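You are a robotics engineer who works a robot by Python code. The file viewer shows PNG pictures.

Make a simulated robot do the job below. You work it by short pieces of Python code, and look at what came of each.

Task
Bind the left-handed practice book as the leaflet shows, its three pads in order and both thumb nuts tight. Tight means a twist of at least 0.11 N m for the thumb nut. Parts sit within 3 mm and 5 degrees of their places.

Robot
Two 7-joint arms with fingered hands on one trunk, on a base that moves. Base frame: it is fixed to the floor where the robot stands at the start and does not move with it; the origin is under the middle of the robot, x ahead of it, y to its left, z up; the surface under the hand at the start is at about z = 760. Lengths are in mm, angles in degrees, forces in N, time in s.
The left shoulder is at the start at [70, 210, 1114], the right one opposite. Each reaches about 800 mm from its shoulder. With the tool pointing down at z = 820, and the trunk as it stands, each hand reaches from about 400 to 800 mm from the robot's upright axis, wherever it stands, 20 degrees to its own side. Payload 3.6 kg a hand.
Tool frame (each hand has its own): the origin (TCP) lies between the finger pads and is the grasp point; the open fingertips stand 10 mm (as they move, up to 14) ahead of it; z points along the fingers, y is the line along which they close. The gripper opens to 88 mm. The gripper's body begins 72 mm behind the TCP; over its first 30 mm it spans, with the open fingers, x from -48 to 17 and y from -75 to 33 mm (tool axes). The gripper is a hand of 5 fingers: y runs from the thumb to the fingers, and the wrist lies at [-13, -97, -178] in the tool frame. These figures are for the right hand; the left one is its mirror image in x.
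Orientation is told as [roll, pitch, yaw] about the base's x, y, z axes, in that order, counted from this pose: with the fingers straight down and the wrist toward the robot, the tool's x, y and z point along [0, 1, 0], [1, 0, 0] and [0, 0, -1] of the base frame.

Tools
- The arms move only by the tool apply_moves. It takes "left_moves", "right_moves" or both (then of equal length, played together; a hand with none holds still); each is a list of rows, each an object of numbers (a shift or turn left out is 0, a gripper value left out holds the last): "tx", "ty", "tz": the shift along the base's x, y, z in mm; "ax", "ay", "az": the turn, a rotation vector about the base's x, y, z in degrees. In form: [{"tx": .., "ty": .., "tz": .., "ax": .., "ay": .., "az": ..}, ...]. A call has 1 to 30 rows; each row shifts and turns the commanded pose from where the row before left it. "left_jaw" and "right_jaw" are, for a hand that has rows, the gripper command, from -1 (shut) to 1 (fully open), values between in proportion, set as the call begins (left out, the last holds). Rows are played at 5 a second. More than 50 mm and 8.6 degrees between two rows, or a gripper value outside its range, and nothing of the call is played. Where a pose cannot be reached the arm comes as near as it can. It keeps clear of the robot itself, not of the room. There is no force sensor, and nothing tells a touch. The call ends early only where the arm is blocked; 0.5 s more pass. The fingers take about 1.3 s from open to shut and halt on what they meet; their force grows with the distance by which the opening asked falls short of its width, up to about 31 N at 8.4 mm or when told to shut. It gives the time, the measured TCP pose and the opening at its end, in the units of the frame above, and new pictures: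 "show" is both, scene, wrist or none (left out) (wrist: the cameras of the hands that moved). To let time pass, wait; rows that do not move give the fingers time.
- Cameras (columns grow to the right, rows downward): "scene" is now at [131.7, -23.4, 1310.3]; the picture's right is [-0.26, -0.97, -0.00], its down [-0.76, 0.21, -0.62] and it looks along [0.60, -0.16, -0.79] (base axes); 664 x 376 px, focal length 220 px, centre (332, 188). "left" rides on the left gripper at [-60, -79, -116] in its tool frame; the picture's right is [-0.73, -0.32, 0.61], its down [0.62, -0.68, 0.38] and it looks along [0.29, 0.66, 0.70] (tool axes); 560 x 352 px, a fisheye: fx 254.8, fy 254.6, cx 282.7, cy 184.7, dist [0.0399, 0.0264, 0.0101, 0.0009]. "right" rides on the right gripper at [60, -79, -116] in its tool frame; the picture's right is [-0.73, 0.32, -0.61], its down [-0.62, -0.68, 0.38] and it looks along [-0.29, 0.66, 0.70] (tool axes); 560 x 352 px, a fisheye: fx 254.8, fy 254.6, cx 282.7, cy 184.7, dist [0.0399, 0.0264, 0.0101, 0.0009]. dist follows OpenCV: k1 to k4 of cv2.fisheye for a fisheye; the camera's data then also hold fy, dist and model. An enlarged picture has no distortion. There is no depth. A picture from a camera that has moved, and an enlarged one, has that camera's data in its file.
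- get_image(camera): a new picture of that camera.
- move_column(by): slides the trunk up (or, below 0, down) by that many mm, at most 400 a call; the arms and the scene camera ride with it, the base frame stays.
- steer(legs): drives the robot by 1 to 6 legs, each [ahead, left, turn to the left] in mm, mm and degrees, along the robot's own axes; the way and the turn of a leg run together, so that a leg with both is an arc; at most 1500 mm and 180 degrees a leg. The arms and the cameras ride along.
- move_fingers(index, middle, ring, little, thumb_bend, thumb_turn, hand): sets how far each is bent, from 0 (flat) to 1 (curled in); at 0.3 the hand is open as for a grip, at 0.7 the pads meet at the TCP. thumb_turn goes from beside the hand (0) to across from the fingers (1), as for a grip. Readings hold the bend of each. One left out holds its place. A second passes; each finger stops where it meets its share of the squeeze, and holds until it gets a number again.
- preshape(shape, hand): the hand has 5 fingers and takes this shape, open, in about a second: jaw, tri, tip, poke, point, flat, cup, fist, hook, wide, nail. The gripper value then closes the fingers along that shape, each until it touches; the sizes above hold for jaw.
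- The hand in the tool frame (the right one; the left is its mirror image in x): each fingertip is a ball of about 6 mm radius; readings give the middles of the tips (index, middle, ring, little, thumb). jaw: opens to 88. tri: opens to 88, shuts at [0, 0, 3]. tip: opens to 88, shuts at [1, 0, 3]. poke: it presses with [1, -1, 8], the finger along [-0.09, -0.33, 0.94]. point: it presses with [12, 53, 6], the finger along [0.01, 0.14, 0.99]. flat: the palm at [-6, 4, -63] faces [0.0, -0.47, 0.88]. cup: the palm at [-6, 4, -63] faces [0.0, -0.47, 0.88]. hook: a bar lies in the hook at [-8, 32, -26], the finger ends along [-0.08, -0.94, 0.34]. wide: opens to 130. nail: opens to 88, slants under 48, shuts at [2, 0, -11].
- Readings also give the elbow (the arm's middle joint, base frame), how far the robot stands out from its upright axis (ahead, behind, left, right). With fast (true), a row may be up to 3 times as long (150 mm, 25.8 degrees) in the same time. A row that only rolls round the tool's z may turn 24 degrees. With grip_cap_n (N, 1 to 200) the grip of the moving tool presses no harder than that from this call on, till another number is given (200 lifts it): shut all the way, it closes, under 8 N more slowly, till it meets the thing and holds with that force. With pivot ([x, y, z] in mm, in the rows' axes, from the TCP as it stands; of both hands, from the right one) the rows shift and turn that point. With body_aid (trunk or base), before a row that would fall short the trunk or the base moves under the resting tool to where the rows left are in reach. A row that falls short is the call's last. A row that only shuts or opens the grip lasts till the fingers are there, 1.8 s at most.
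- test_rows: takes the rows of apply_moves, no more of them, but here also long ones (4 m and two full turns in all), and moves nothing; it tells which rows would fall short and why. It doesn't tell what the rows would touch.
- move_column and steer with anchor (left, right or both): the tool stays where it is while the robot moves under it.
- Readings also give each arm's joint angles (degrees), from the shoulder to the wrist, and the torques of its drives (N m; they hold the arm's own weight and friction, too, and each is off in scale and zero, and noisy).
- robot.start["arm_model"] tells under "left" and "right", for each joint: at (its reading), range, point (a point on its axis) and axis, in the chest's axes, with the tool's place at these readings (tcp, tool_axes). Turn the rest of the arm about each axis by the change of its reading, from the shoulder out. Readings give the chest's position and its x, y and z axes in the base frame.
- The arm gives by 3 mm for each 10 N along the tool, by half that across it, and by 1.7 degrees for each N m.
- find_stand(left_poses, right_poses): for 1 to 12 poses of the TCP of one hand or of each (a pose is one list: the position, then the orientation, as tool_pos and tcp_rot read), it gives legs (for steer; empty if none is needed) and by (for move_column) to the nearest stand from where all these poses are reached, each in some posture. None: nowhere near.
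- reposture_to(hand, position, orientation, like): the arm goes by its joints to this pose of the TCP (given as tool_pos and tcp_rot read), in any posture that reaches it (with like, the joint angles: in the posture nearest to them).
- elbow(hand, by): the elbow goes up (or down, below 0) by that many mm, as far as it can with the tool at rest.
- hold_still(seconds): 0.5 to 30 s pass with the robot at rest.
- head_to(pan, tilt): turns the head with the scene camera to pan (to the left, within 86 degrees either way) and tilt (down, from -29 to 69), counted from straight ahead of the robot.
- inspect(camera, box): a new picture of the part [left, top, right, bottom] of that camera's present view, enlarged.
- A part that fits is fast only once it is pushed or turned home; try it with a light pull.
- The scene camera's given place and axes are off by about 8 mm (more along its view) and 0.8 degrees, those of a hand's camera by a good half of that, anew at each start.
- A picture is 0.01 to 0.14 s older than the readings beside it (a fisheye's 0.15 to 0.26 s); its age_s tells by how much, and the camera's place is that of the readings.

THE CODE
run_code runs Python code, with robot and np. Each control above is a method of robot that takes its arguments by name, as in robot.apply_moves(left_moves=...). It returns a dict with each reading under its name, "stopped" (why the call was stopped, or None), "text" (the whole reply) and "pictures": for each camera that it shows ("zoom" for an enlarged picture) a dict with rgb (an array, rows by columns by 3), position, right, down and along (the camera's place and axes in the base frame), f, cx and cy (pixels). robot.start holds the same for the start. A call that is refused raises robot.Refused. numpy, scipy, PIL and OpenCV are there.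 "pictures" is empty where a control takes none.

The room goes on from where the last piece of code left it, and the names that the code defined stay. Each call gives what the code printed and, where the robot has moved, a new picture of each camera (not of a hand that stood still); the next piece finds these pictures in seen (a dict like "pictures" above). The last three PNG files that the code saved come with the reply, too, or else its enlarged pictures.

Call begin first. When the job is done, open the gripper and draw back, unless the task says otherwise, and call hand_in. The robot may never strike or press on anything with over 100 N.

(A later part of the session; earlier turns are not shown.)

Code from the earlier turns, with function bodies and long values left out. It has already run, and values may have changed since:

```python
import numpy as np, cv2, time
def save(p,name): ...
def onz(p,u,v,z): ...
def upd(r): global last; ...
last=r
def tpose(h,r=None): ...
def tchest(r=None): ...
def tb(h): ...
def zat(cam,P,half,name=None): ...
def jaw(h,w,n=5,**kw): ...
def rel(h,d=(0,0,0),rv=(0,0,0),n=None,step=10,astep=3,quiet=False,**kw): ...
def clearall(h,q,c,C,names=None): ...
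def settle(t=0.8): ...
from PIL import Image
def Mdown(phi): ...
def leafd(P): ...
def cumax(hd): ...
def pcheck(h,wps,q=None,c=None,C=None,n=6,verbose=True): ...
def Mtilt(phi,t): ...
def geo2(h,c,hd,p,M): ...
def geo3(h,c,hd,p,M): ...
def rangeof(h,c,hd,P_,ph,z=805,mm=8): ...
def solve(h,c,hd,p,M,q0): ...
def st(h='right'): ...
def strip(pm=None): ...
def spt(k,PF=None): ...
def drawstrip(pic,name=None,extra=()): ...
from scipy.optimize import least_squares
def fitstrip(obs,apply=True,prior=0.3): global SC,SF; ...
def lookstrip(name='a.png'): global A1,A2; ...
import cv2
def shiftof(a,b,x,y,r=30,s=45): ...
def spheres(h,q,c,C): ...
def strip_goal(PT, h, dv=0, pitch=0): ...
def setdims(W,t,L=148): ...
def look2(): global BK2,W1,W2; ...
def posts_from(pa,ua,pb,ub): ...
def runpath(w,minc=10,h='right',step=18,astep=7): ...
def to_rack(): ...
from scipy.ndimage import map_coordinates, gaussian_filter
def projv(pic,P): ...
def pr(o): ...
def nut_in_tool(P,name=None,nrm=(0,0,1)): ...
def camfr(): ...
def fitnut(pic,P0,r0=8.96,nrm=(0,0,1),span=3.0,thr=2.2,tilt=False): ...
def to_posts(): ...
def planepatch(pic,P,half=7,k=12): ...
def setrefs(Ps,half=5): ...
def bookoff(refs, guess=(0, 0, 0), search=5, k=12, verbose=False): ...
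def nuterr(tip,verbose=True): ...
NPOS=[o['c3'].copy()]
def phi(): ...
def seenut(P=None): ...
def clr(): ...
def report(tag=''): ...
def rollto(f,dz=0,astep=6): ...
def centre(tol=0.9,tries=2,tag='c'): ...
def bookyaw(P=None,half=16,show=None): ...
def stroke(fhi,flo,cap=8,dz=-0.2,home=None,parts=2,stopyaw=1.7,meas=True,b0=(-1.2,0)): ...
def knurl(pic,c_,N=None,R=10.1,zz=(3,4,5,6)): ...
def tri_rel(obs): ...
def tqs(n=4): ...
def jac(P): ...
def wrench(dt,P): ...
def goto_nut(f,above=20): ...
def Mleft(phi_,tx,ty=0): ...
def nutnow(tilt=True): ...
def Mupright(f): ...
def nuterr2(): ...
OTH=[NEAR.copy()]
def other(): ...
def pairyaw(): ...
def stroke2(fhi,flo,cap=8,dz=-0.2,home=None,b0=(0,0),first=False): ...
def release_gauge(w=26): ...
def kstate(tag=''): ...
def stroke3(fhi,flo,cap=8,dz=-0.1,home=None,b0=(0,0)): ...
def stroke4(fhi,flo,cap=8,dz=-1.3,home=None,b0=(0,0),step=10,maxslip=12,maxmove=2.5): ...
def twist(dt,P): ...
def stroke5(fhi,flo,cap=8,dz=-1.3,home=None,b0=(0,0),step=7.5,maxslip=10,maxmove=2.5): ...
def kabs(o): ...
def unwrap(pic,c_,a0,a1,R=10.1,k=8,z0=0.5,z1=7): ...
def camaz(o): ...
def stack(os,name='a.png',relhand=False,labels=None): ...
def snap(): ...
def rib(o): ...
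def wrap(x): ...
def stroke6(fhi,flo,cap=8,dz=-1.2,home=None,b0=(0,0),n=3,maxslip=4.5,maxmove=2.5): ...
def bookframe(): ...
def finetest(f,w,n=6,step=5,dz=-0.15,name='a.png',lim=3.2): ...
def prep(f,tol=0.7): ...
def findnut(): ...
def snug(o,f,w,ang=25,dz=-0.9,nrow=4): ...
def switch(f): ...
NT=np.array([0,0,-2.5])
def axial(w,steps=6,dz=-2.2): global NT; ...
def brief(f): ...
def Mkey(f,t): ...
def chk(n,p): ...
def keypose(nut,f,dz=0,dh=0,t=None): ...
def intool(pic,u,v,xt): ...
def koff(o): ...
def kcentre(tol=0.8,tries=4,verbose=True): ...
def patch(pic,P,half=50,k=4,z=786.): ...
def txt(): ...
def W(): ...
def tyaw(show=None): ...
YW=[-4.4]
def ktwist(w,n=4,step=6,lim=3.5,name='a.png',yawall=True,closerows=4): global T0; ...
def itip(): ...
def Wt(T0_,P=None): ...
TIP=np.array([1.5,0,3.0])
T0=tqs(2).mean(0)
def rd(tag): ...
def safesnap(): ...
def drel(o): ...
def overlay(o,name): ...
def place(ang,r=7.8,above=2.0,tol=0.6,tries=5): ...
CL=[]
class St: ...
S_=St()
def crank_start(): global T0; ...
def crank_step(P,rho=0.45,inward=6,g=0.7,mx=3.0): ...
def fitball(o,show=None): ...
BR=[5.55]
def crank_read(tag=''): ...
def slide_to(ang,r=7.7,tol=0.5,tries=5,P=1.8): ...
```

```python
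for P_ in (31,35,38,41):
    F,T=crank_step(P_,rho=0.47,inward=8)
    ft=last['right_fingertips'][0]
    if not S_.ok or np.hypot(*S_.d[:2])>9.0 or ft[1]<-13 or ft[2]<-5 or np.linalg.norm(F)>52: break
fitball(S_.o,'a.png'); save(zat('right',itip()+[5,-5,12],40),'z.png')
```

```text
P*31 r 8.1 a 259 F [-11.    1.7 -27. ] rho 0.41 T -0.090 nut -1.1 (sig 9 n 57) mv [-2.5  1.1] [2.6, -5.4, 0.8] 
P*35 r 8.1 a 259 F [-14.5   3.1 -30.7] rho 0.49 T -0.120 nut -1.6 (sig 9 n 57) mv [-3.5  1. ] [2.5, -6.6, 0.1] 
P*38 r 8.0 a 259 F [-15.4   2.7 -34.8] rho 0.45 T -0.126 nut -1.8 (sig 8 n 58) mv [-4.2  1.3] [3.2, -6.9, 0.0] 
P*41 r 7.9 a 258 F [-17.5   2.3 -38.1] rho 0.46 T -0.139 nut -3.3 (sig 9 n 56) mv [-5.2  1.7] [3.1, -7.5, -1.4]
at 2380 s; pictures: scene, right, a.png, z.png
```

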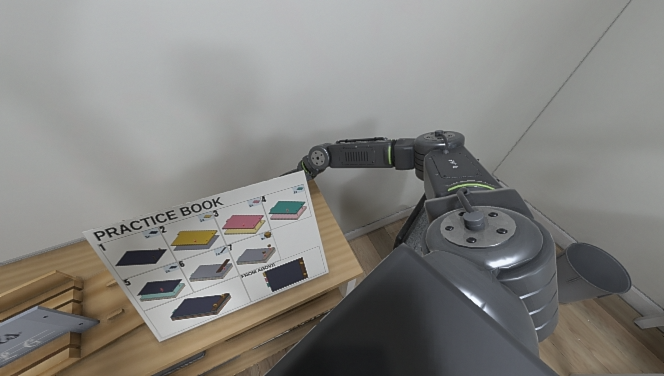

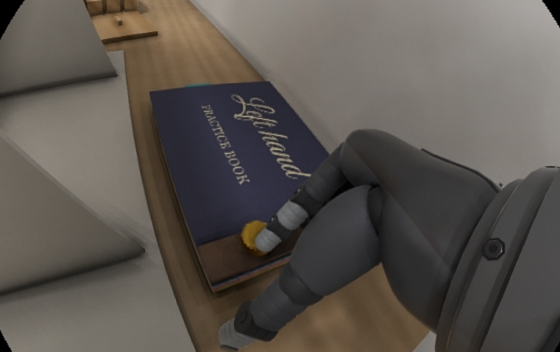

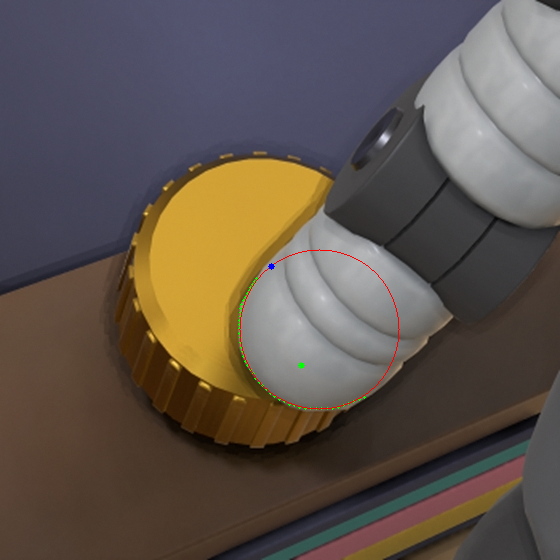

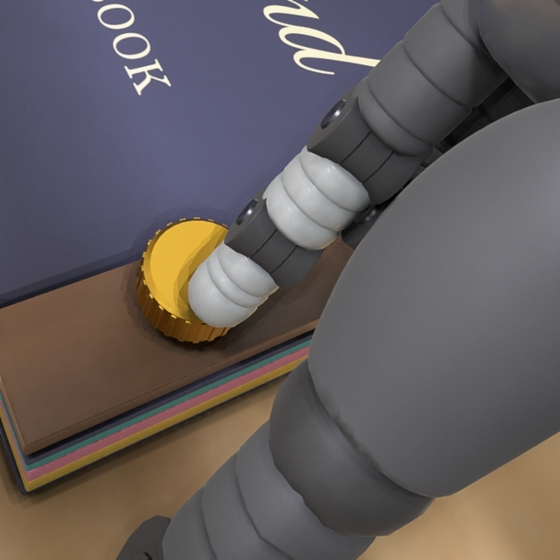

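```python
print('yaw',tyaw())
for P_ in (45,48):
    F,T=crank_step(P_,rho=0.47,inward=4)
    print('yaw',tyaw())
    ft=last['right_fingertips'][0]
    if not S_.ok or np.hypot(*S_.d[:2])>9.0 or ft[1]<-13 or ft[2]<-5 or np.linalg.norm(F)>55: break
fitball(S_.o,'a.png')
```

```text
yaw -2.1
P*45 r 8.0 a 253 F [-18.6   0.8 -42.1] rho 0.44 T -0.145 nut -7.7 (sig 9 n 53) mv [-6.5  1.6] [3.4, -9.7, -1.7] 
yaw -2.4
P*48 r 7.9 a 241 F [-19.2   1.6 -40.7] rho 0.47 T -0.140 nut -17.7 (sig 8 n 45) mv [-8.   1.4] [4.0, -12.5, -4.5] 
yaw -2.7
at 2382 s; pictures: scene, right, a.png
```

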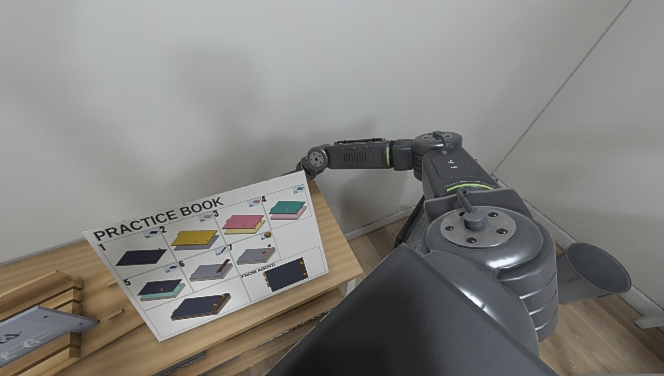

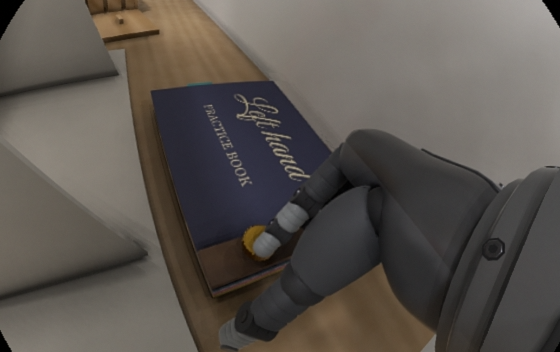

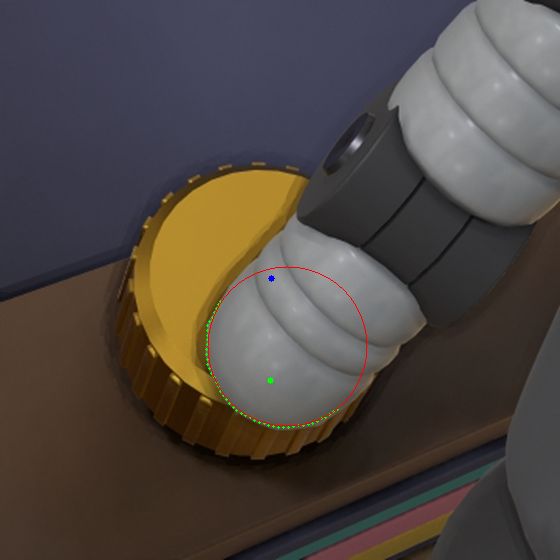

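```python
def unload():
    for i in range(14):
        F=Wt(T0)[:3]; n=np.linalg.norm(F)
        if n<2.0: break
        D=-F/n*min(4.5,0.45*n+1.0)
        rel('right',D,n=1,quiet=True)
    print('unloaded',Wt(T0).round(1),last['right_fingertips'][0])
    rel('right',(0,0,3),n=1,quiet=True); settle(0.5)
unload()
crank_read('free'); print('yaw',tyaw())
rel('right',(14,0,3),n=2,quiet=True); settle(0.5)
o=snap(); NPOS[0]=o['c3'].copy(); print(o['c3'].round(1),o['n'],rib(o),tyaw()); save(o['pic'],'z.png')
```

```text
unloaded [-0.4 -0.3  0.3 -0.1 -0.1 -0.1] [2.7, -0.8, 1.4]
free r 3.5 a 351 F [ 0.2  0.6 -0.5] rho 1.21 T 0.002 nut -17.1 (sig 8 n 70) mv [-7.6  1.3] [1.7, 0.4, 2.6] 
yaw -2.9
[ 614.7 -542.1  807.7] 113 (np.float64(6.526164053533443), np.float64(8.46927288741505)) -2.9
at 2389 s; pictures: scene, right, z.png
```

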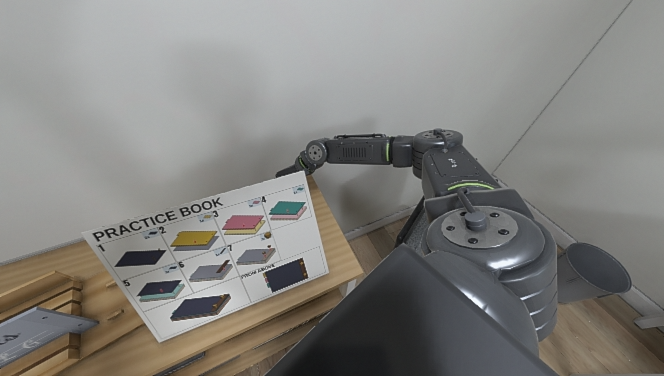

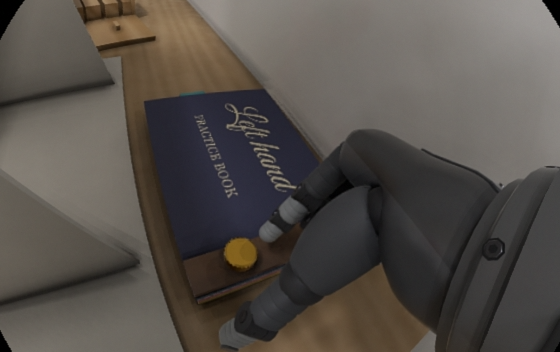

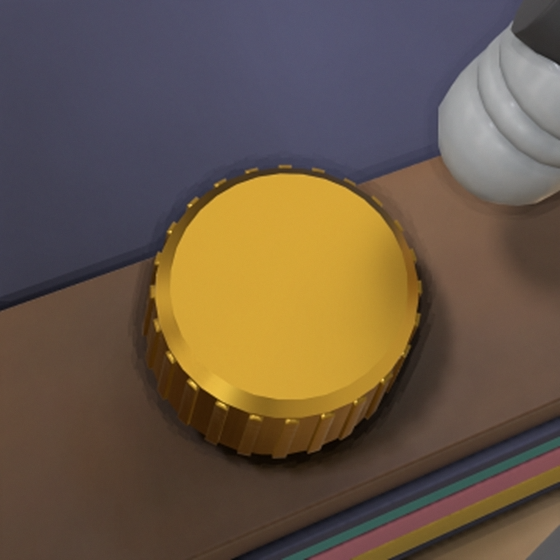

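```python
def crank_step(P,rho=0.45,inward=6,g=0.7,mx=3.0,sgn=1,Ft=None):
    d=S_.d; a=np.arctan2(d[1],d[0])-sgn*np.radians(90+inward)
    if Ft is not None: rho=Ft/P
    Fs=np.array([rho*P*np.cos(a),rho*P*np.sin(a),-P]); e=Fs-S_.F
    s=Fs/np.linalg.norm(Fs); ea=(e@s)*s; el=e-ea
    D=g*(0.45*ea+0.5*el)
    n=np.linalg.norm(D)
    if n>mx: D*=mx/n
    rel('right',D,n=1,quiet=True); settle(0.5)
    return crank_read('P*%d'%P)
def crank_read(tag=''):
    F=Wt(T0)[:3]; o=safesnap(); ok=False
    if o is not None:
        NPOS[0]=o['c3'].copy(); fb=fitball(o); S_.o=o
        d1,d2=drel(o)
        if fb is not None and np.linalg.norm((fb[0]-d2)[:2])<3.5: S_.d=fb[0]; ok=True
        else: S_.d=d2
        rb,sg=rib(o); dd=(rb-S_.prev+S_.wrap)%15-S_.wrap
        if sg>2: S_.prev=rb; S_.tot+=dd
        s='nut %.1f (sig %.0f n %d) mv %s'%(S_.tot,sg,o['n'],(o['c3']-S_.c0).round(1))
    else: s='unseen'
    d=S_.d; T=(d[0]*F[1]-d[1]*F[0])/1000
    print(tag,'r %.1f a %.0f'%(np.hypot(*d[:2]),np.degrees(np.arctan2(d[1],d[0]))%360),'F',F.round(1),'rho %.2f'%(np.hypot(F[0],F[1])/max(.1,-F[2])),'T %.3f'%T,s,last['right_fingertips'][0],'' if ok else 'NOBALL')
    CL.append((last['time'],d.copy(),F.copy(),T,S_.tot))
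    S_.F=F; S_.ok=ok
    return F,T
S_.wrap=3.5
print(clearall('right',np.array(last['right_joint angles']),*tchest()))
o=place(62,r=7.5,above=1.5,tol=0.9,tries=3)
print(clearall('right',np.array(last['right_joint angles']),*tchest()))
crank_start()
fitball(S_.o,'a.png')
```

```text
{'leaf': (28, 'cam'), 'pads': (500, 'fing'), 'wall': (81, 'hand'), 'lwall': (897, 'fing')}
place [3.3 5.9 7.5] 86
{'leaf': (19, 'cam'), 'pads': (491, 'fing'), 'wall': (94, 'hand'), 'lwall': (893, 'fing')}
 r 5.9 a 63 F [-1.5 -0.1 -2.2] rho 0.69 T 0.007 nut -0.0 (sig 8 n 78) mv [ 0.4 -0.4 -0.7] [1.7, 0.4, 2.6]
at 2394 s; pictures: scene, right, a.png
```

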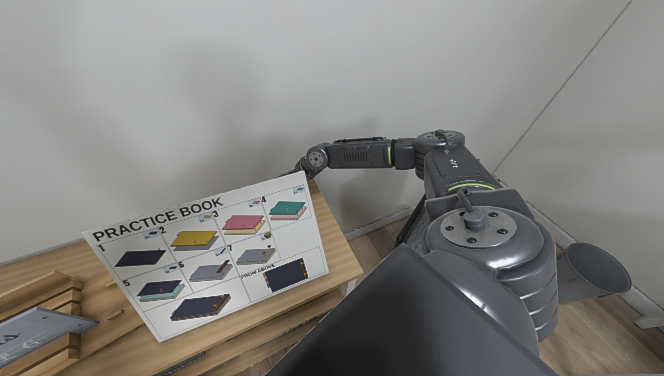

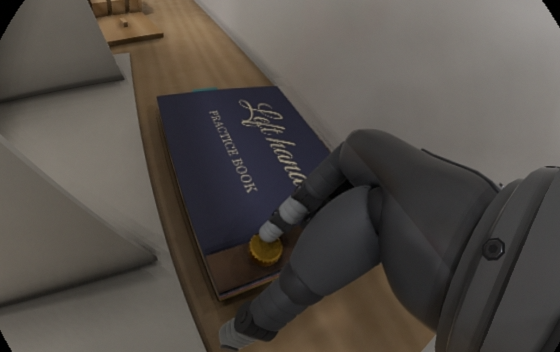

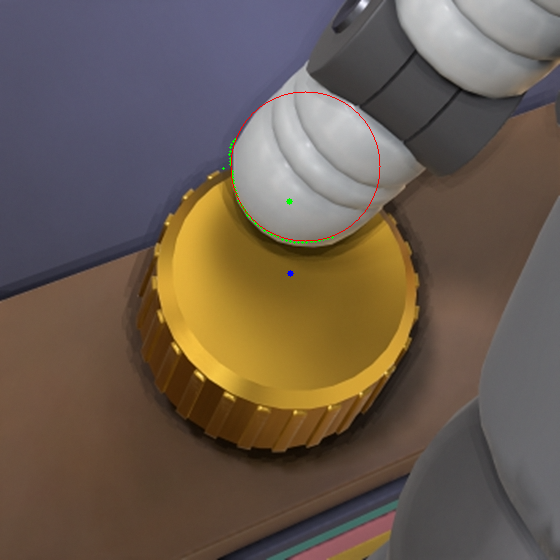

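```python
rel('right',(0,0,4),n=1,quiet=True)
b=itip(); Mc=Mkey(50,27)
runpath([(b-Mc@TIP,Mc)],minc=15,step=5,astep=3); settle(0.5)
o=place(66,r=8.3,above=1.5,tol=0.7,tries=4)
print(clearall('right',np.array(last['right_joint angles']),*tchest()))
crank_start()
fitball(S_.o,'a.png')
```

```text
right T [ 618.03 -538.23  820.1 ] z [-0.34  0.29 -0.89] y [0.65 0.76 0.  ] w 47.8 q [53.7, 54.3, -73.1, 80.6, 111.3, -43.5, -20.8] elb [ 401. -835. 1067.] chest [  52. -477. 1176.] (33, 'leaf', 'cam')
place [4.5 7.8 6.6] 93
place [3.7 9.1 6.9] 89
place [3.6 8.  7.9] 89
{'leaf': (34, 'cam'), 'pads': (486, 'fing'), 'wall': (83, 'hand'), 'lwall': (887, 'fing')}
 r 8.4 a 64 F [-1.   0.2 -5. ] rho 0.21 T 0.009 nut -0.0 (sig 8 n 85) mv [-0.1 -0.7  0.1] [1.7, 0.4, 2.6]
at 2404 s; pictures: scene, right, a.png
```

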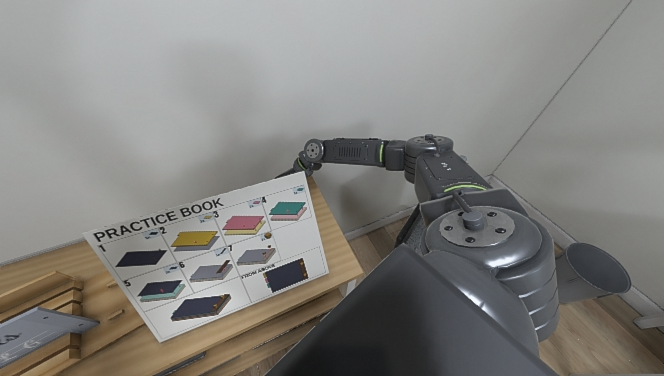

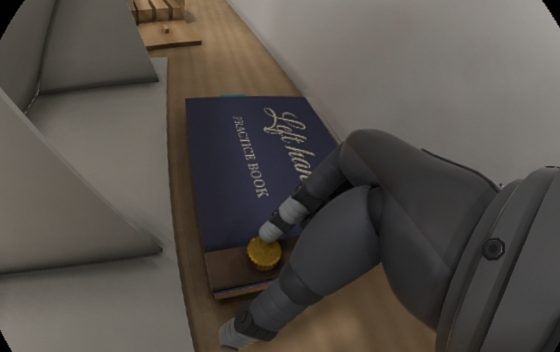

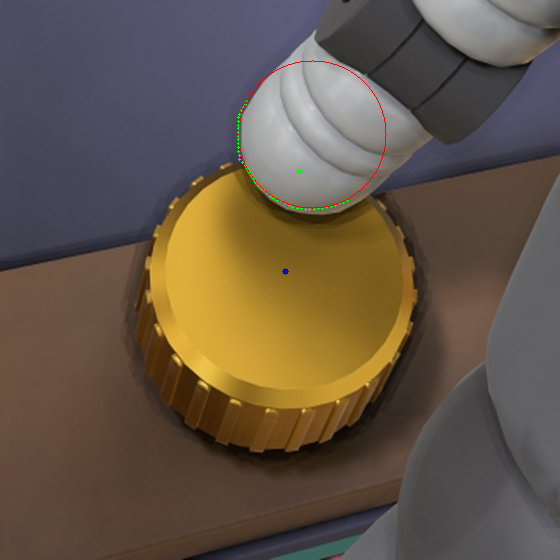

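```python
for P_ in (10,14,18,21,24,27,30,33,36,39):
    F,T=crank_step(P_,rho=0.48,inward=6,sgn=-1,g=0.8)
    ft=last['right_fingertips'][0]
    if not S_.ok or np.hypot(*S_.d[:2])>9.2 or ft[1]<-11 or ft[2]<-4 or np.linalg.norm(F)>50 or S_.tot>3.5: break
fitball(S_.o,'a.png')
```

```text
P*10 r 8.4 a 64 F [-3.4 -0.3 -8.6] rho 0.40 T 0.025 nut 0.0 (sig 8 n 87) mv [-0.4 -0.6  0.1] [2.7, 0.1, 2.1] 
P*14 r 8.5 a 65 F [ -5.6   0.6 -11.9] rho 0.47 T 0.045 nut 0.1 (sig 8 n 92) mv [ 0.5 -1.1  0.4] [1.8, -1.4, 1.9] 
P*18 r 7.5 a 78 F [ -6.2   1.1 -11.4] rho 0.55 T 0.047 nut 0.2 (sig 9 n 88) mv [-0.3 -0.3 -0.7] [1.8, -1.4, 1.9] 
P*21 r 7.5 a 78 F [ -7.5   0.1 -17.3] rho 0.44 T 0.055 nut 0.2 (sig 8 n 86) mv [-0.7 -0.6  0.3] [1.9, -2.6, 1.8] 
P*24 r 7.5 a 79 F [ -9.9   0.2 -20. ] rho 0.50 T 0.073 nut 0.2 (sig 9 n 85) mv [-1.  -0.5  0. ] [1.7, -3.3, 2.1] 
P*27 r 7.5 a 79 F [-10.   -1.8 -23.9] rho 0.43 T 0.071 nut 0.2 (sig 9 n 83) mv [-1.5 -1.1 -0.1] [3.3, -3.2, 1.3] 
P*30 r 7.6 a 80 F [-13.6  -0.  -27.4] rho 0.50 T 0.102 nut 0.3 (sig 9 n 83) mv [-1.4 -1.3 -0.9] [3.1, -4.4, 1.2] 
P*33 r 7.6 a 80 F [-14.   -0.4 -30.1] rho 0.47 T 0.104 nut 0.4 (sig 9 n 78) mv [-1.8 -1.5  0.1] [3.1, -4.4, 1.2] 
P*36 r 7.8 a 81 F [-17.2  -1.6 -34.3] rho 0.50 T 0.131 nut 1.9 (sig 8 n 84) mv [-3.1 -0.8  0.9] [3.6, -5.2, 0.4] 
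P*39 r 7.9 a 82 F [-16.8  -1.7 -37.5] rho 0.45 T 0.129 nut 2.5 (sig 8 n 87) mv [-4.4 -0.7  0.5] [3.2, -7.0, 0.5]
at 2414 s; pictures: scene, right, a.png
```

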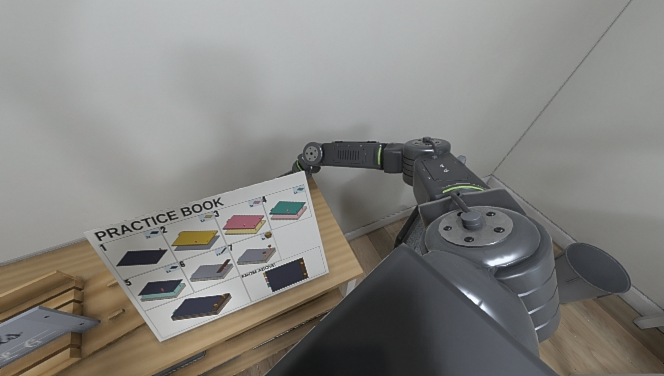

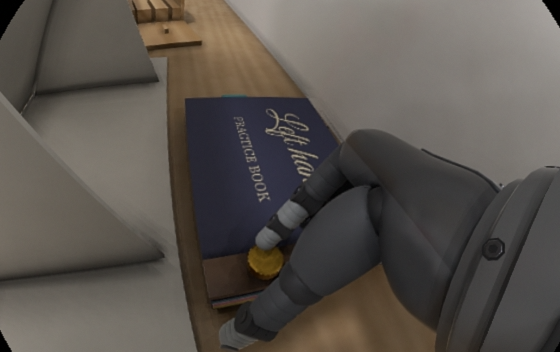

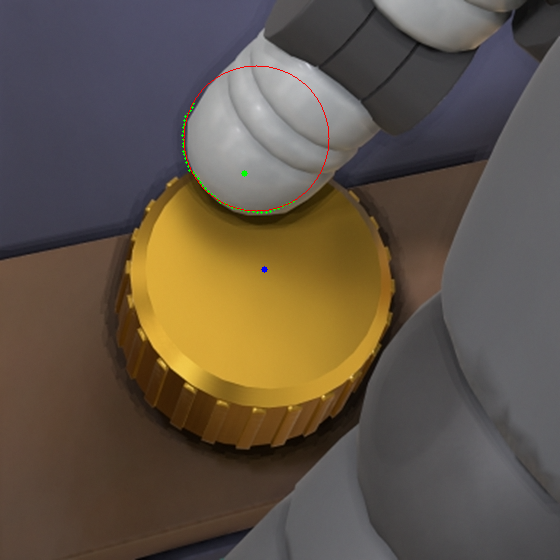

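```python
for P_,Ft in ((41,18.5),(41,19),(41,19),(35,18),(31,17),(31,17)):
    F,T=crank_step(P_,Ft=Ft,inward=0,sgn=-1,g=0.8)
    ft=last['right_fingertips'][0]
    if not S_.ok or np.hypot(*S_.d[:2])>9.2 or ft[1]<-12 or ft[2]<-4 or np.linalg.norm(F)>50 or S_.tot>25 or NPOS[0][0]<604: break
print(tyaw())
fitball(S_.o,'a.png')
```

```text
P*41 r 8.1 a 84 F [-18.1  -1.8 -39.2] rho 0.46 T 0.145 nut 4.8 (sig 8 n 87) mv [-5.6 -1.   0.1] [4.0, -9.3, -0.4] 
P*41 r 8.5 a 84 F [-16.2  -2.9 -37.1] rho 0.44 T 0.134 nut 6.8 (sig 8 n 78) mv [-8.3 -1.8 -1.1] [3.8, -10.7, -1.9] 
P*41 r 8.7 a 86 F [-15.7  -3.5 -39.2] rho 0.41 T 0.135 nut 8.9 (sig 8 n 62) mv [-11.5  -2.1   0. ] [3.9, -12.8, -2.3] 
-5.4
at 2417 s; pictures: scene, right, a.png
```

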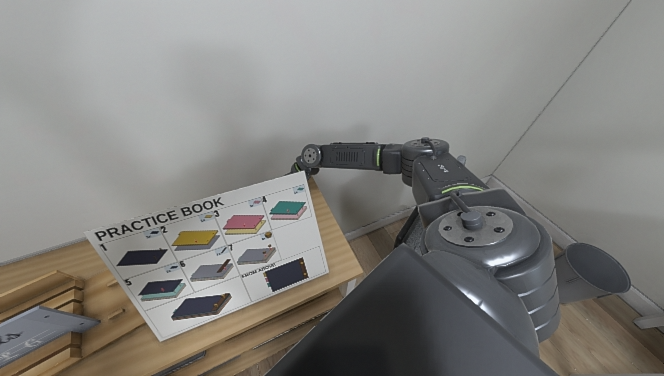

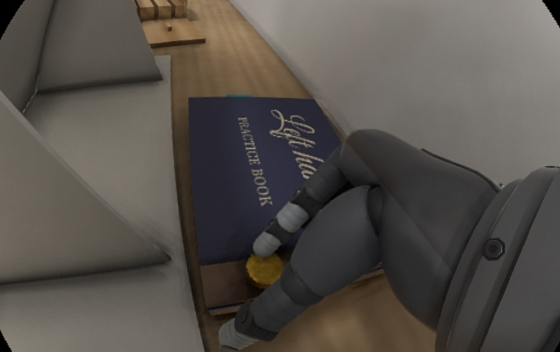

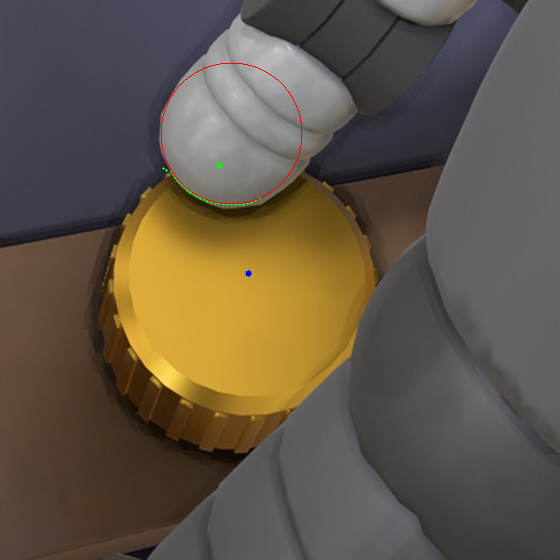

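```python
unload()
rel('right',(12,-4,6),n=2,quiet=True); settle(0.5)
o=snap(); NPOS[0]=o['c3'].copy(); print(o['c3'].round(1),o['n'],rib(o),tyaw()); save(o['pic'],'z.png')
print(clearall('right',np.array(last['right_joint angles']),*tchest()))
save(zat('right',(570,-560,770),45),'a.png')
```

```text
unloaded [ 0.1  0.1  0.1 -0.1  0.1  0. ] [1.5, 0.2, 2.9]
[ 602.8 -541.5  808.4] 119 (np.float64(14.602473263615735), np.float64(7.72980438131962)) -5.5
{'leaf': (38, 'cam'), 'pads': (485, 'fing'), 'wall': (78, 'hand'), 'lwall': (885, 'fing')}
at 2423 s; pictures: scene, right, z.png, a.png
```

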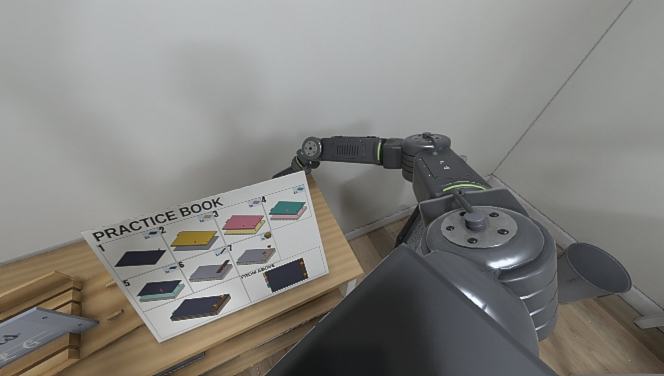

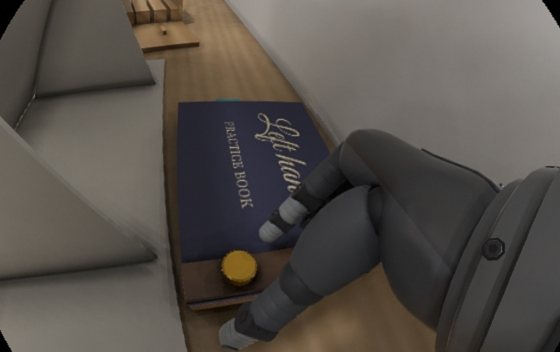

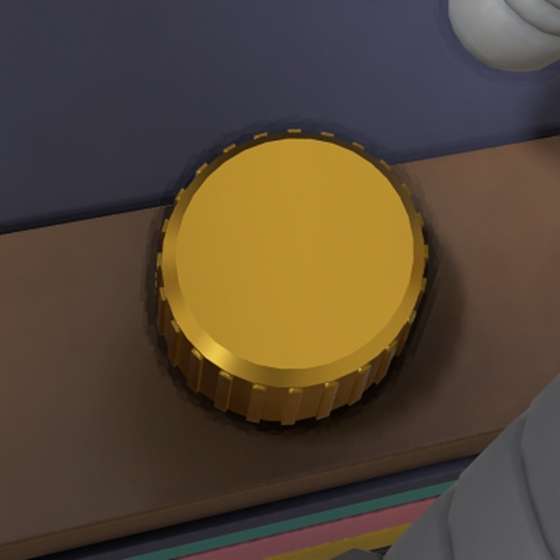

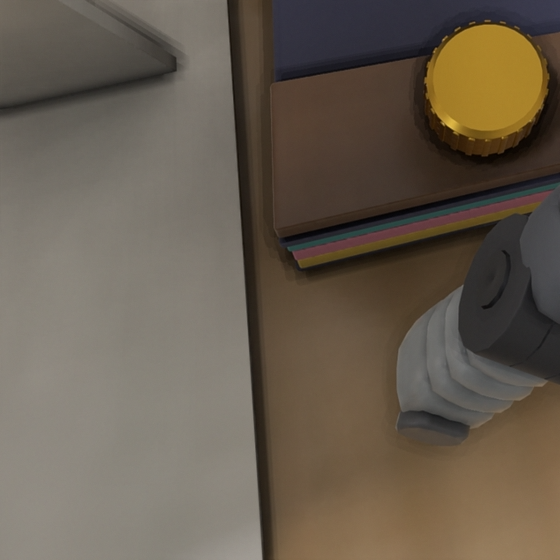

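```python
NEARN=NPOS[0].copy(); yw=np.radians(YW[0]); OTH[0]=NEARN+80*np.array([np.cos(yw),np.sin(yw),0])
rel('right',(8,-4,22),n=3,quiet=True)
runpath([(np.array([640,-555,850]),Mkey(70,12)),(np.array([630,-550,850]),Mdown(90))],minc=20,step=10,astep=5)
upd(robot.preshape(shape='tri',hand='right')); jaw('right',32,n=5)
for f in (120,100,90,80,70,62):
    r_=pcheck('right',[(NEARN+[0,0,20],Mdown(f)),(NEARN-NT*-1,Mdown(f))],verbose=False); print(f,r_[0],round(r_[1],1),r_[2].round(0))
```

```text
right T [ 628.94 -550.14  850.2 ] z [ 0. -0. -1.] y [ 0.01  1.   -0.  ] w 47.7 q [61.2, 53.4, -73.6, 83.2, 104.2, -56.9, -56.3] elb [ 414. -828. 1084.] chest [  52. -477. 1176.] (41, 'leaf', 'cam')
right width 32.3 [[6.8, 22.0, 3.0], [-7.7, 22.2, 4.5], [-20.9, -6.1, -46.4], [-30.0, -6.9, -52.1], [0.2, -22.5, 1.9]]
120 48 0.0 [ 59.  44. -74.  69. 110. -73. -89.]
100 42 0.0 [ 57.  50. -74.  80. 106. -58. -69.]
90 30 0.0 [ 56.  53. -75.  85. 102. -51. -57.]
80 13 0.0 [ 56.  55. -77.  90.  96. -44. -42.]
70 -3 0.0 [ 56.  57. -79.  94.  85. -39. -25.]
62 -12 0.0 [ 55.  58. -79.  97.  74. -37.  -8.]
at 2431 s; pictures: scene, right
```

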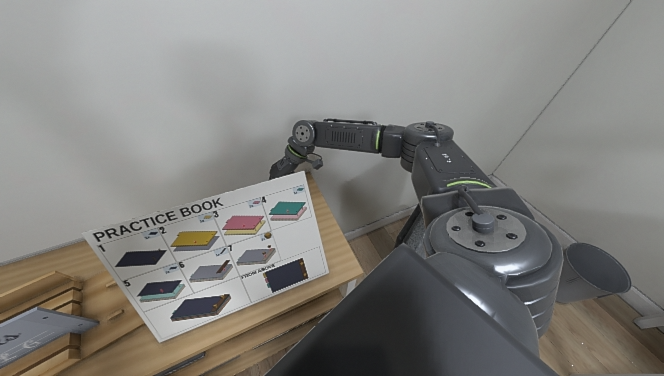

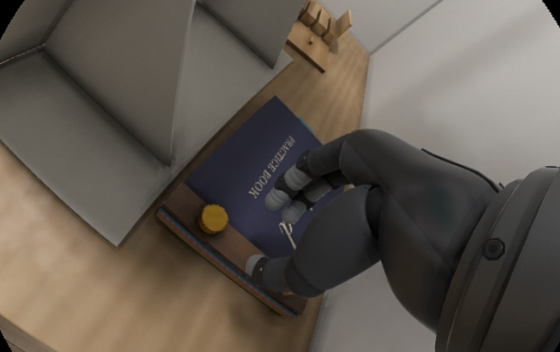

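```python
upd(robot.elbow(hand='right',by=65)); tb('right')
for f in (120,100,90,80,70,62):
    r_=pcheck('right',[(NEARN+[0,0,20],Mdown(f)),(NEARN+NT,Mdown(f))],verbose=False); print(f,r_[0],round(r_[1],1),r_[2].round(0),clearall('right',r_[2],*tchest())['leaf'])
```

```text
right T [ 628.77 -551.07  850.5 ] z [-0. -0. -1.] y [ 0.01  1.   -0.  ] w 32.3 q [85.9, 53.0, -110.6, 83.4, 126.3, -43.2, -64.5] elb [ 434. -819. 1150.] chest [  51. -477. 1174.] (41, 'leaf', 'cam')
120 47 0.0 [  77.   44. -106.   69.  131.  -61.  -97.] (52, 'fore')
100 42 0.0 [  79.   50. -109.   80.  129.  -45.  -78.] (51, 'fore')
90 30 0.0 [  81.   52. -112.   85.  125.  -37.  -66.] (39, 'cam')
80 13 0.0 [  84.   53. -117.   90.  119.  -28.  -51.] (22, 'cam')
70 -3 0.0 [  90.   53. -126.   94.  108.  -19.  -30.] (7, 'cam')
62 -12 0.0 [  94.   52. -132.   98.   86.  -14.    1.] (-1, 'cam')
at 2432 s; pictures: scene
```

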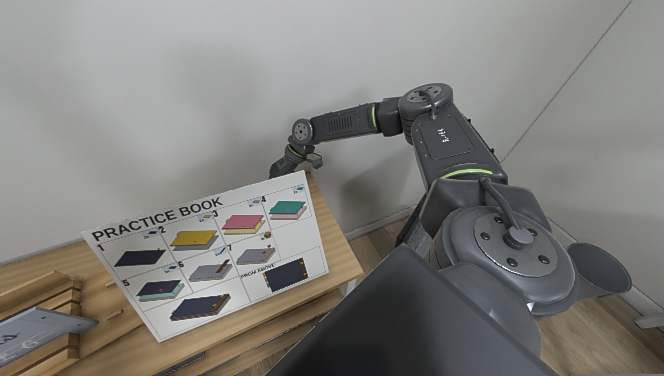

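```python
goto_nut(100,above=20)
o=centre(tol=0.8,tries=3); o['f']=phi(); rb0=rib(o); print('rib',rb0,NPOS)
jaw('right',12,n=5,grip_cap_n=200)
for k in range(2):
    rel('right',(11,1.5,0),n=5,quiet=True); settle(0.5)
    p,M=tpose('right'); NPOS[0]=p+np.array([-1,0,2.5]); print(findnut(),NPOS,p.round(1),last['right_fingertips'])
jaw('right',28,n=4); settle(0.5)
o=snap(); NPOS[0]=o['c3'].copy(); print(o['c3'].round(1),rib(o),tyaw())
```

```text
right T [ 604.01 -539.14  826.1 ] z [ 0.  0. -1.] y [-0.17  0.98  0.  ] w 32.3 q [81.3, 51.1, -108.2, 82.9, 127.0, -46.6, -74.0] elb [ 438. -815. 1130.] chest [  52. -477. 1174.] (44, 'leaf', 'cam')
Traceback (most recent call last):
  File "code284", line 2, in <module>
    o=centre(tol=0.8,tries=3); o['f']=phi(); rb0=rib(o); print('rib',rb0,NPOS)
                               ~^^^^^
TypeError: 'NoneType' object does not support item assignment
at 2437 s; pictures: scene, right, 4488_zoom.png, 4492_zoom.png, 4493_zoom.png
```

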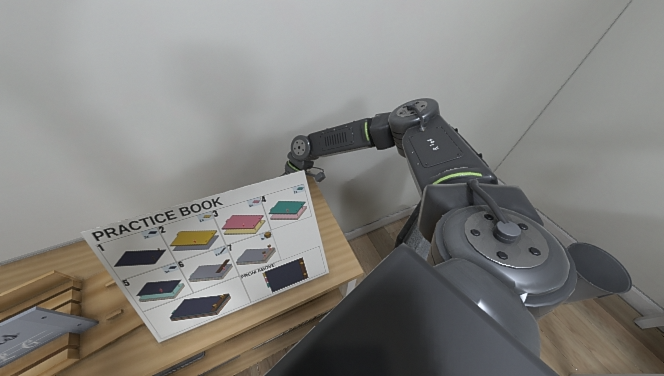

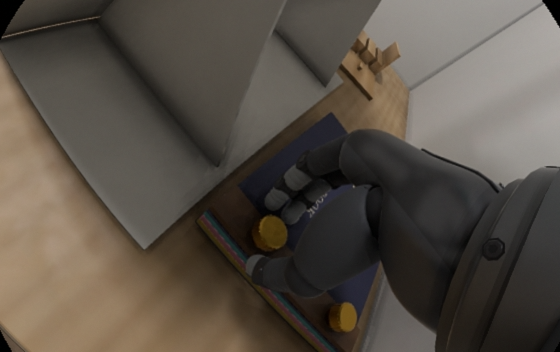

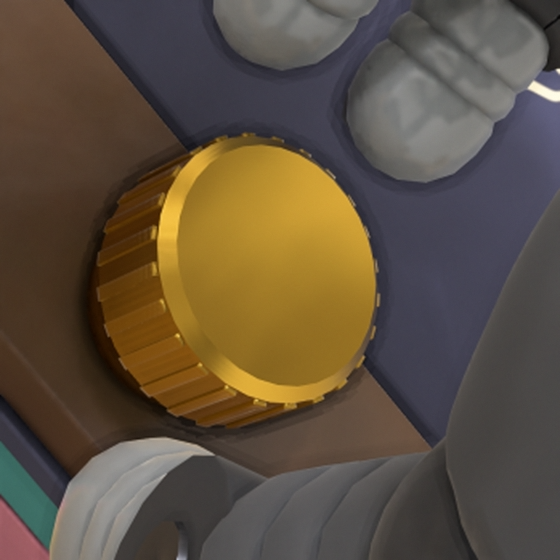

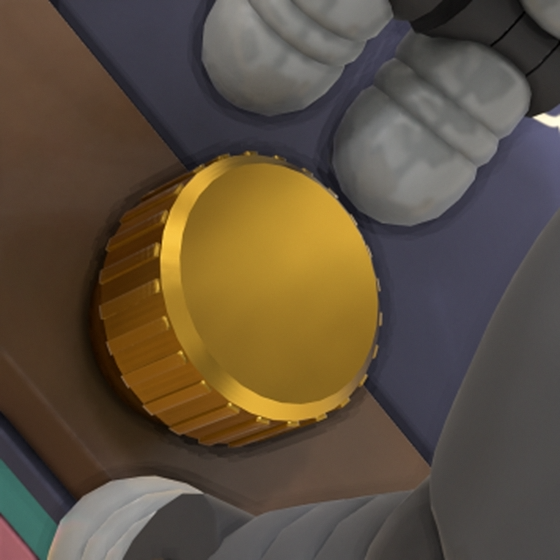

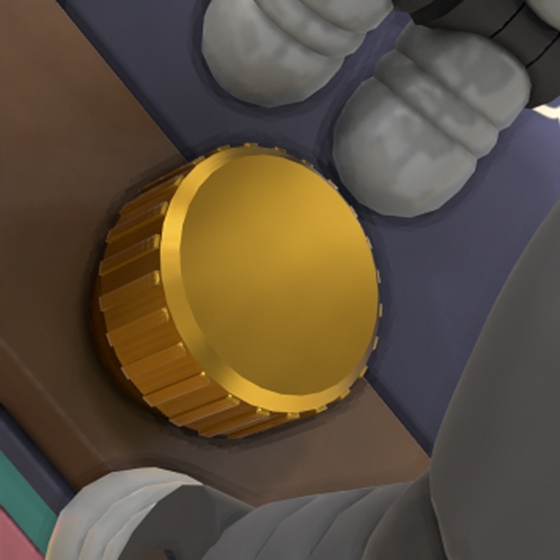

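```python
o=snap(); rb0=rib(o); print('rib',rb0,NPOS, other(), pairyaw())
jaw('right',12,n=5,grip_cap_n=200)
for k in range(2):
    rel('right',(11,1.5,0),n=5,quiet=True); settle(0.5)
    p,M=tpose('right'); NPOS[0]=p+np.array([-1,0,2.5]); print(findnut(),NPOS,p.round(1),last['right_fingertips'])
jaw('right',28,n=4); settle(0.5)
o=snap(); NPOS[0]=o['c3'].copy(); OTH[0]=NPOS[0]+[80,-1,0]; print(o['c3'].round(1),rib(o),other(),OTH,pairyaw())
```

```text
rib (np.float64(14.946119892294682), np.float64(8.393934044875762)) [array([ 603.27, -542.17,  807.75])] True -5.9
right width 16.2 [[8.4, 12.8, 3.2], [-6.8, 12.8, 2.7], [-21.0, -5.9, -54.4], [-29.7, -6.3, -58.1], [0.1, -13.1, 2.0]]
True [array([ 613.23, -539.48,  807.48])] [ 614.8 -540.2  804.6] [[8.4, 12.8, 3.2], [-7.8, 13.5, 1.7], [-20.3, -2.3, -54.9], [-31.1, -5.3, -59.6], [-0.2, -12.3, 0.6]]
True [array([ 624.54, -538.17,  807.78])] [ 626.1 -538.6  805.9] [[9.5, 13.4, 3.2], [-7.6, 11.9, 2.5], [-20.3, -2.3, -54.9], [-31.1, -5.3, -59.6], [-0.2, -11.7, 1.9]]
right width 29.5 [[7.8, 19.7, 3.0], [-7.5, 20.1, 2.7], [-21.8, -5.5, -48.6], [-31.0, -6.2, -53.1], [0.2, -20.1, 2.5]]
[ 624.7 -538.2  807.8] (np.float64(4.424513815593105), np.float64(8.561245348935515)) True [array([ 704.29, -539.98,  808.27])] -1.3
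at 2445 s; pictures: scene, right, 4505_zoom.png, 4509_zoom.png, 4510_zoom.png
```

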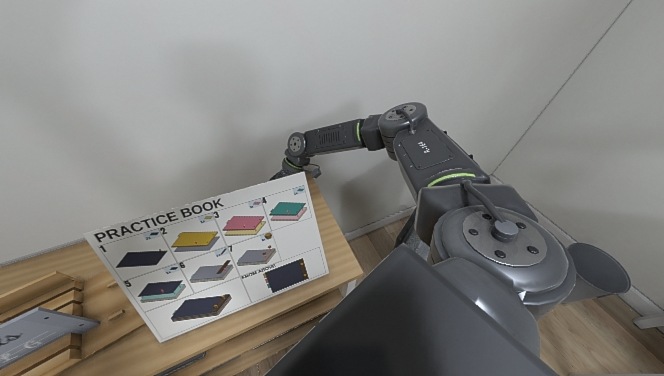

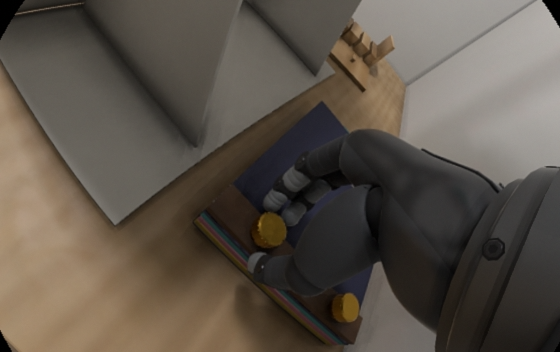

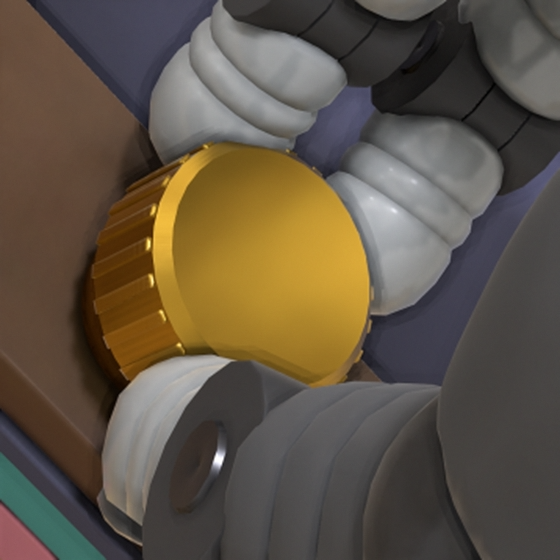

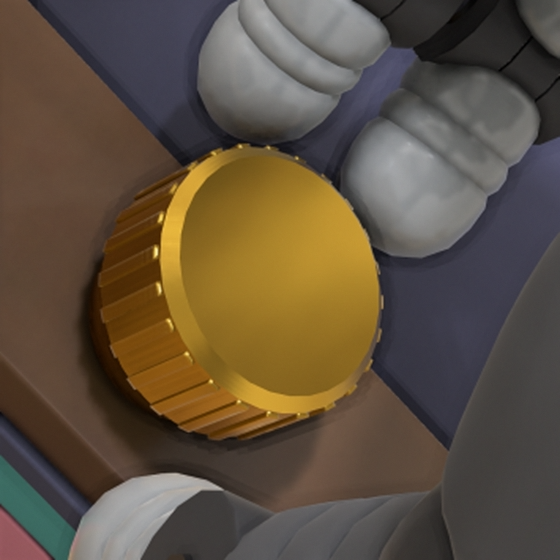

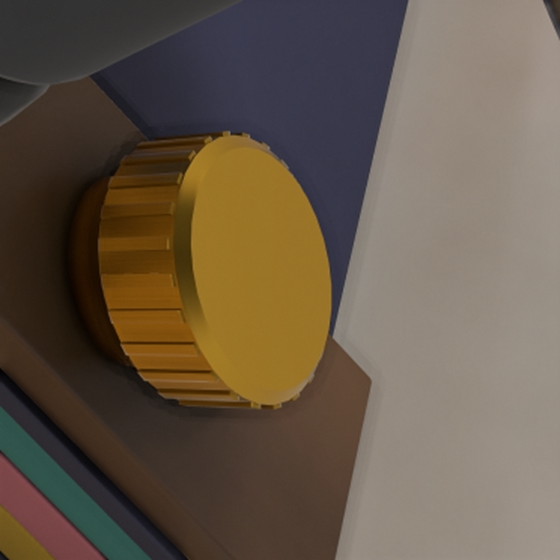

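```python
print(pcheck('right',[(NPOS[0]+NT,Mdown(78))],verbose=False))
finetest(78,12,n=7,step=-6,dz=0,name='a.png')
```

```text
(35, 0.0039988546402607026, array([  82.1 ,   50.55, -115.04,   83.96,  121.77,  -28.85,  -52.37]))
w 12 h 0.12 gain [-0.1 -0.1 -0.4 -0.4 -0.8  0.5 -0.  -0.   0.5] sum -0.8 book -0.9 -1.5 q7 [-0.02, 0.0, -0.04, -0.04, -0.04, -0.02, 0.02, 0.01] open -0.01 -0.01 twist 0.032 [-0.01 -0.29  0.02] tips [6.6, 12.8, -7.8, 11.2, 0.8, -12.9] mv [ 0.5 -0.7 -1.6]
at 2459 s; pictures: scene, right, a.png
```

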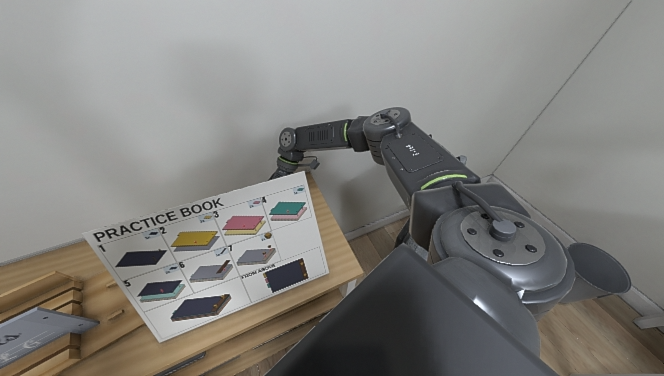

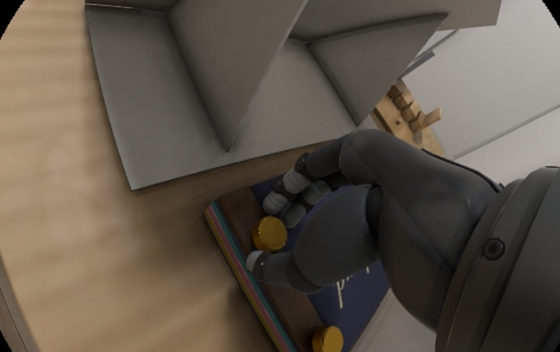

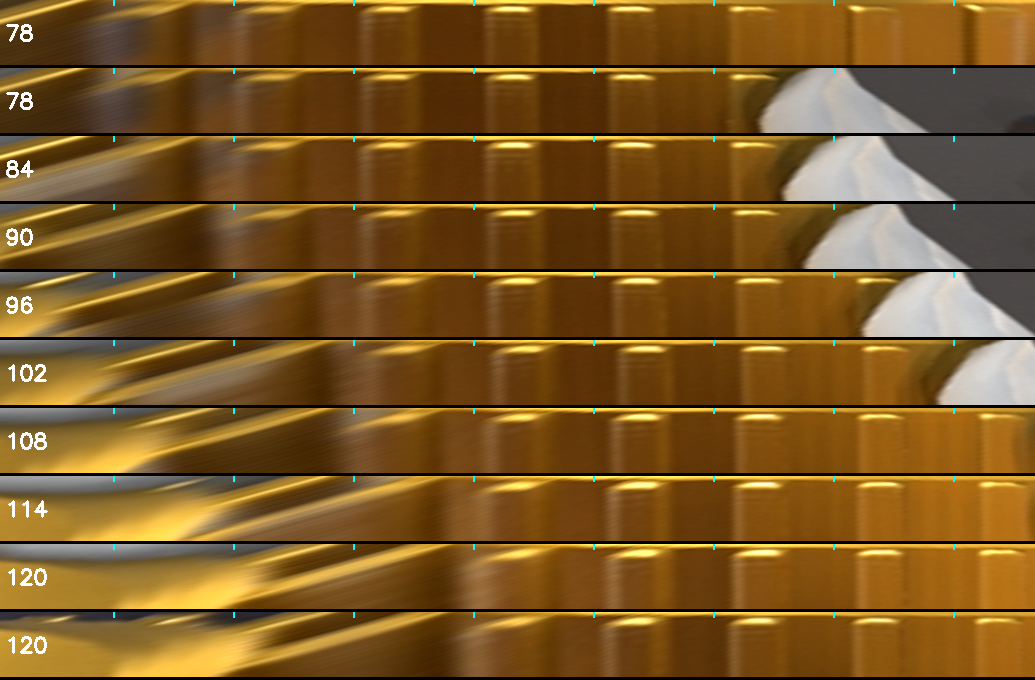

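```python
def qstroke(f,w,ang,nrow=3,dz=0.0,tol=0.7):
    """ang>0 tightens"""
    if abs(phi()-f)>1: rollto(f,astep=7); settle(0.5)
    centre(tol=tol,tries=3)
    o=snap(); NPOS[0]=o['c3'].copy(); other(); y0=pairyaw(); k0=(rib(o)[0]-y0)%15
    p,M=tpose('right'); nt=M.T@(o['c3']-p)
    upd(robot.apply_moves(right_moves=[{}]*3+[{'az':-ang/nrow,'tz':dz/nrow}]*nrow,right_jaw=w/44-1,grip_cap_n=200))
    Ta=np.array(last['right_joint torques']); ft=np.array(last['right_fingertips'])[[0,1,4],:2]
    bad=ft[:2,1].min()<8
    if bad: rel('right',(0,0,16),n=2,quiet=True)
    upd(robot.apply_moves(right_moves=[{}]*4,right_jaw=26/44-1))
    Tc=np.array(last['right_joint torques'])
    ok=findnut()
    if not ok: print('LOST',ft.ravel()); return False
    o1=snap(); OTH[0]=OTH[0]+(o1['c3']-o['c3']); other(); y1=pairyaw(); k1=(rib(o1)[0]-y1)%15
    g=(k0-k1+(1.5 if ang>0 else 13.5))%15-(1.5 if ang>0 else 13.5)
    print('w %.1f ang %d nt %s gain %.1f k %.1f twist %.3f tips %s mv %s yaw %.1f'%(w,ang,nt.round(1),g,k1,twist(Ta-Tc,NPOS[0]) if not isinstance(twist(Ta-Tc,NPOS[0]),tuple) else twist(Ta-Tc,NPOS[0])[0],ft.ravel().tolist(),(o1['c3']-o['c3']).round(1),y1))
    return not bad
for w,a in ((11,-30),(11,-40),(9.5,-30)):
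    if not qstroke(80,w,a): break
```

```text
w 11.0 ang -30 nt [-0.3 -0.6 -3.5] gain -12.4 k 4.1 twist 0.047 tips [8.1, 12.3, -9.5, 11.1, 2.9, -12.4] mv [-0.6  0.1 -1.4] yaw -1.7
w 11.0 ang -40 nt [-0.7 -0.8 -2.4] gain -9.9 k 13.8 twist 0.025 tips [6.3, 13.2, -7.0, 11.7, 1.4, -13.3] mv [-0.  -0.1 -0.6] yaw -1.8
w 9.5 ang -30 nt [-0.1  0.3 -2.4] gain -3.4 k 2.4 twist -0.014 tips [7.3, 14.0, -7.0, 10.1, 1.6, -12.8] mv [-1.4 -0.4 -1.1] yaw -2.0
at 2487 s; pictures: scene, right, 4618_zoom.png, 4619_zoom.png, 4620_zoom.png
```

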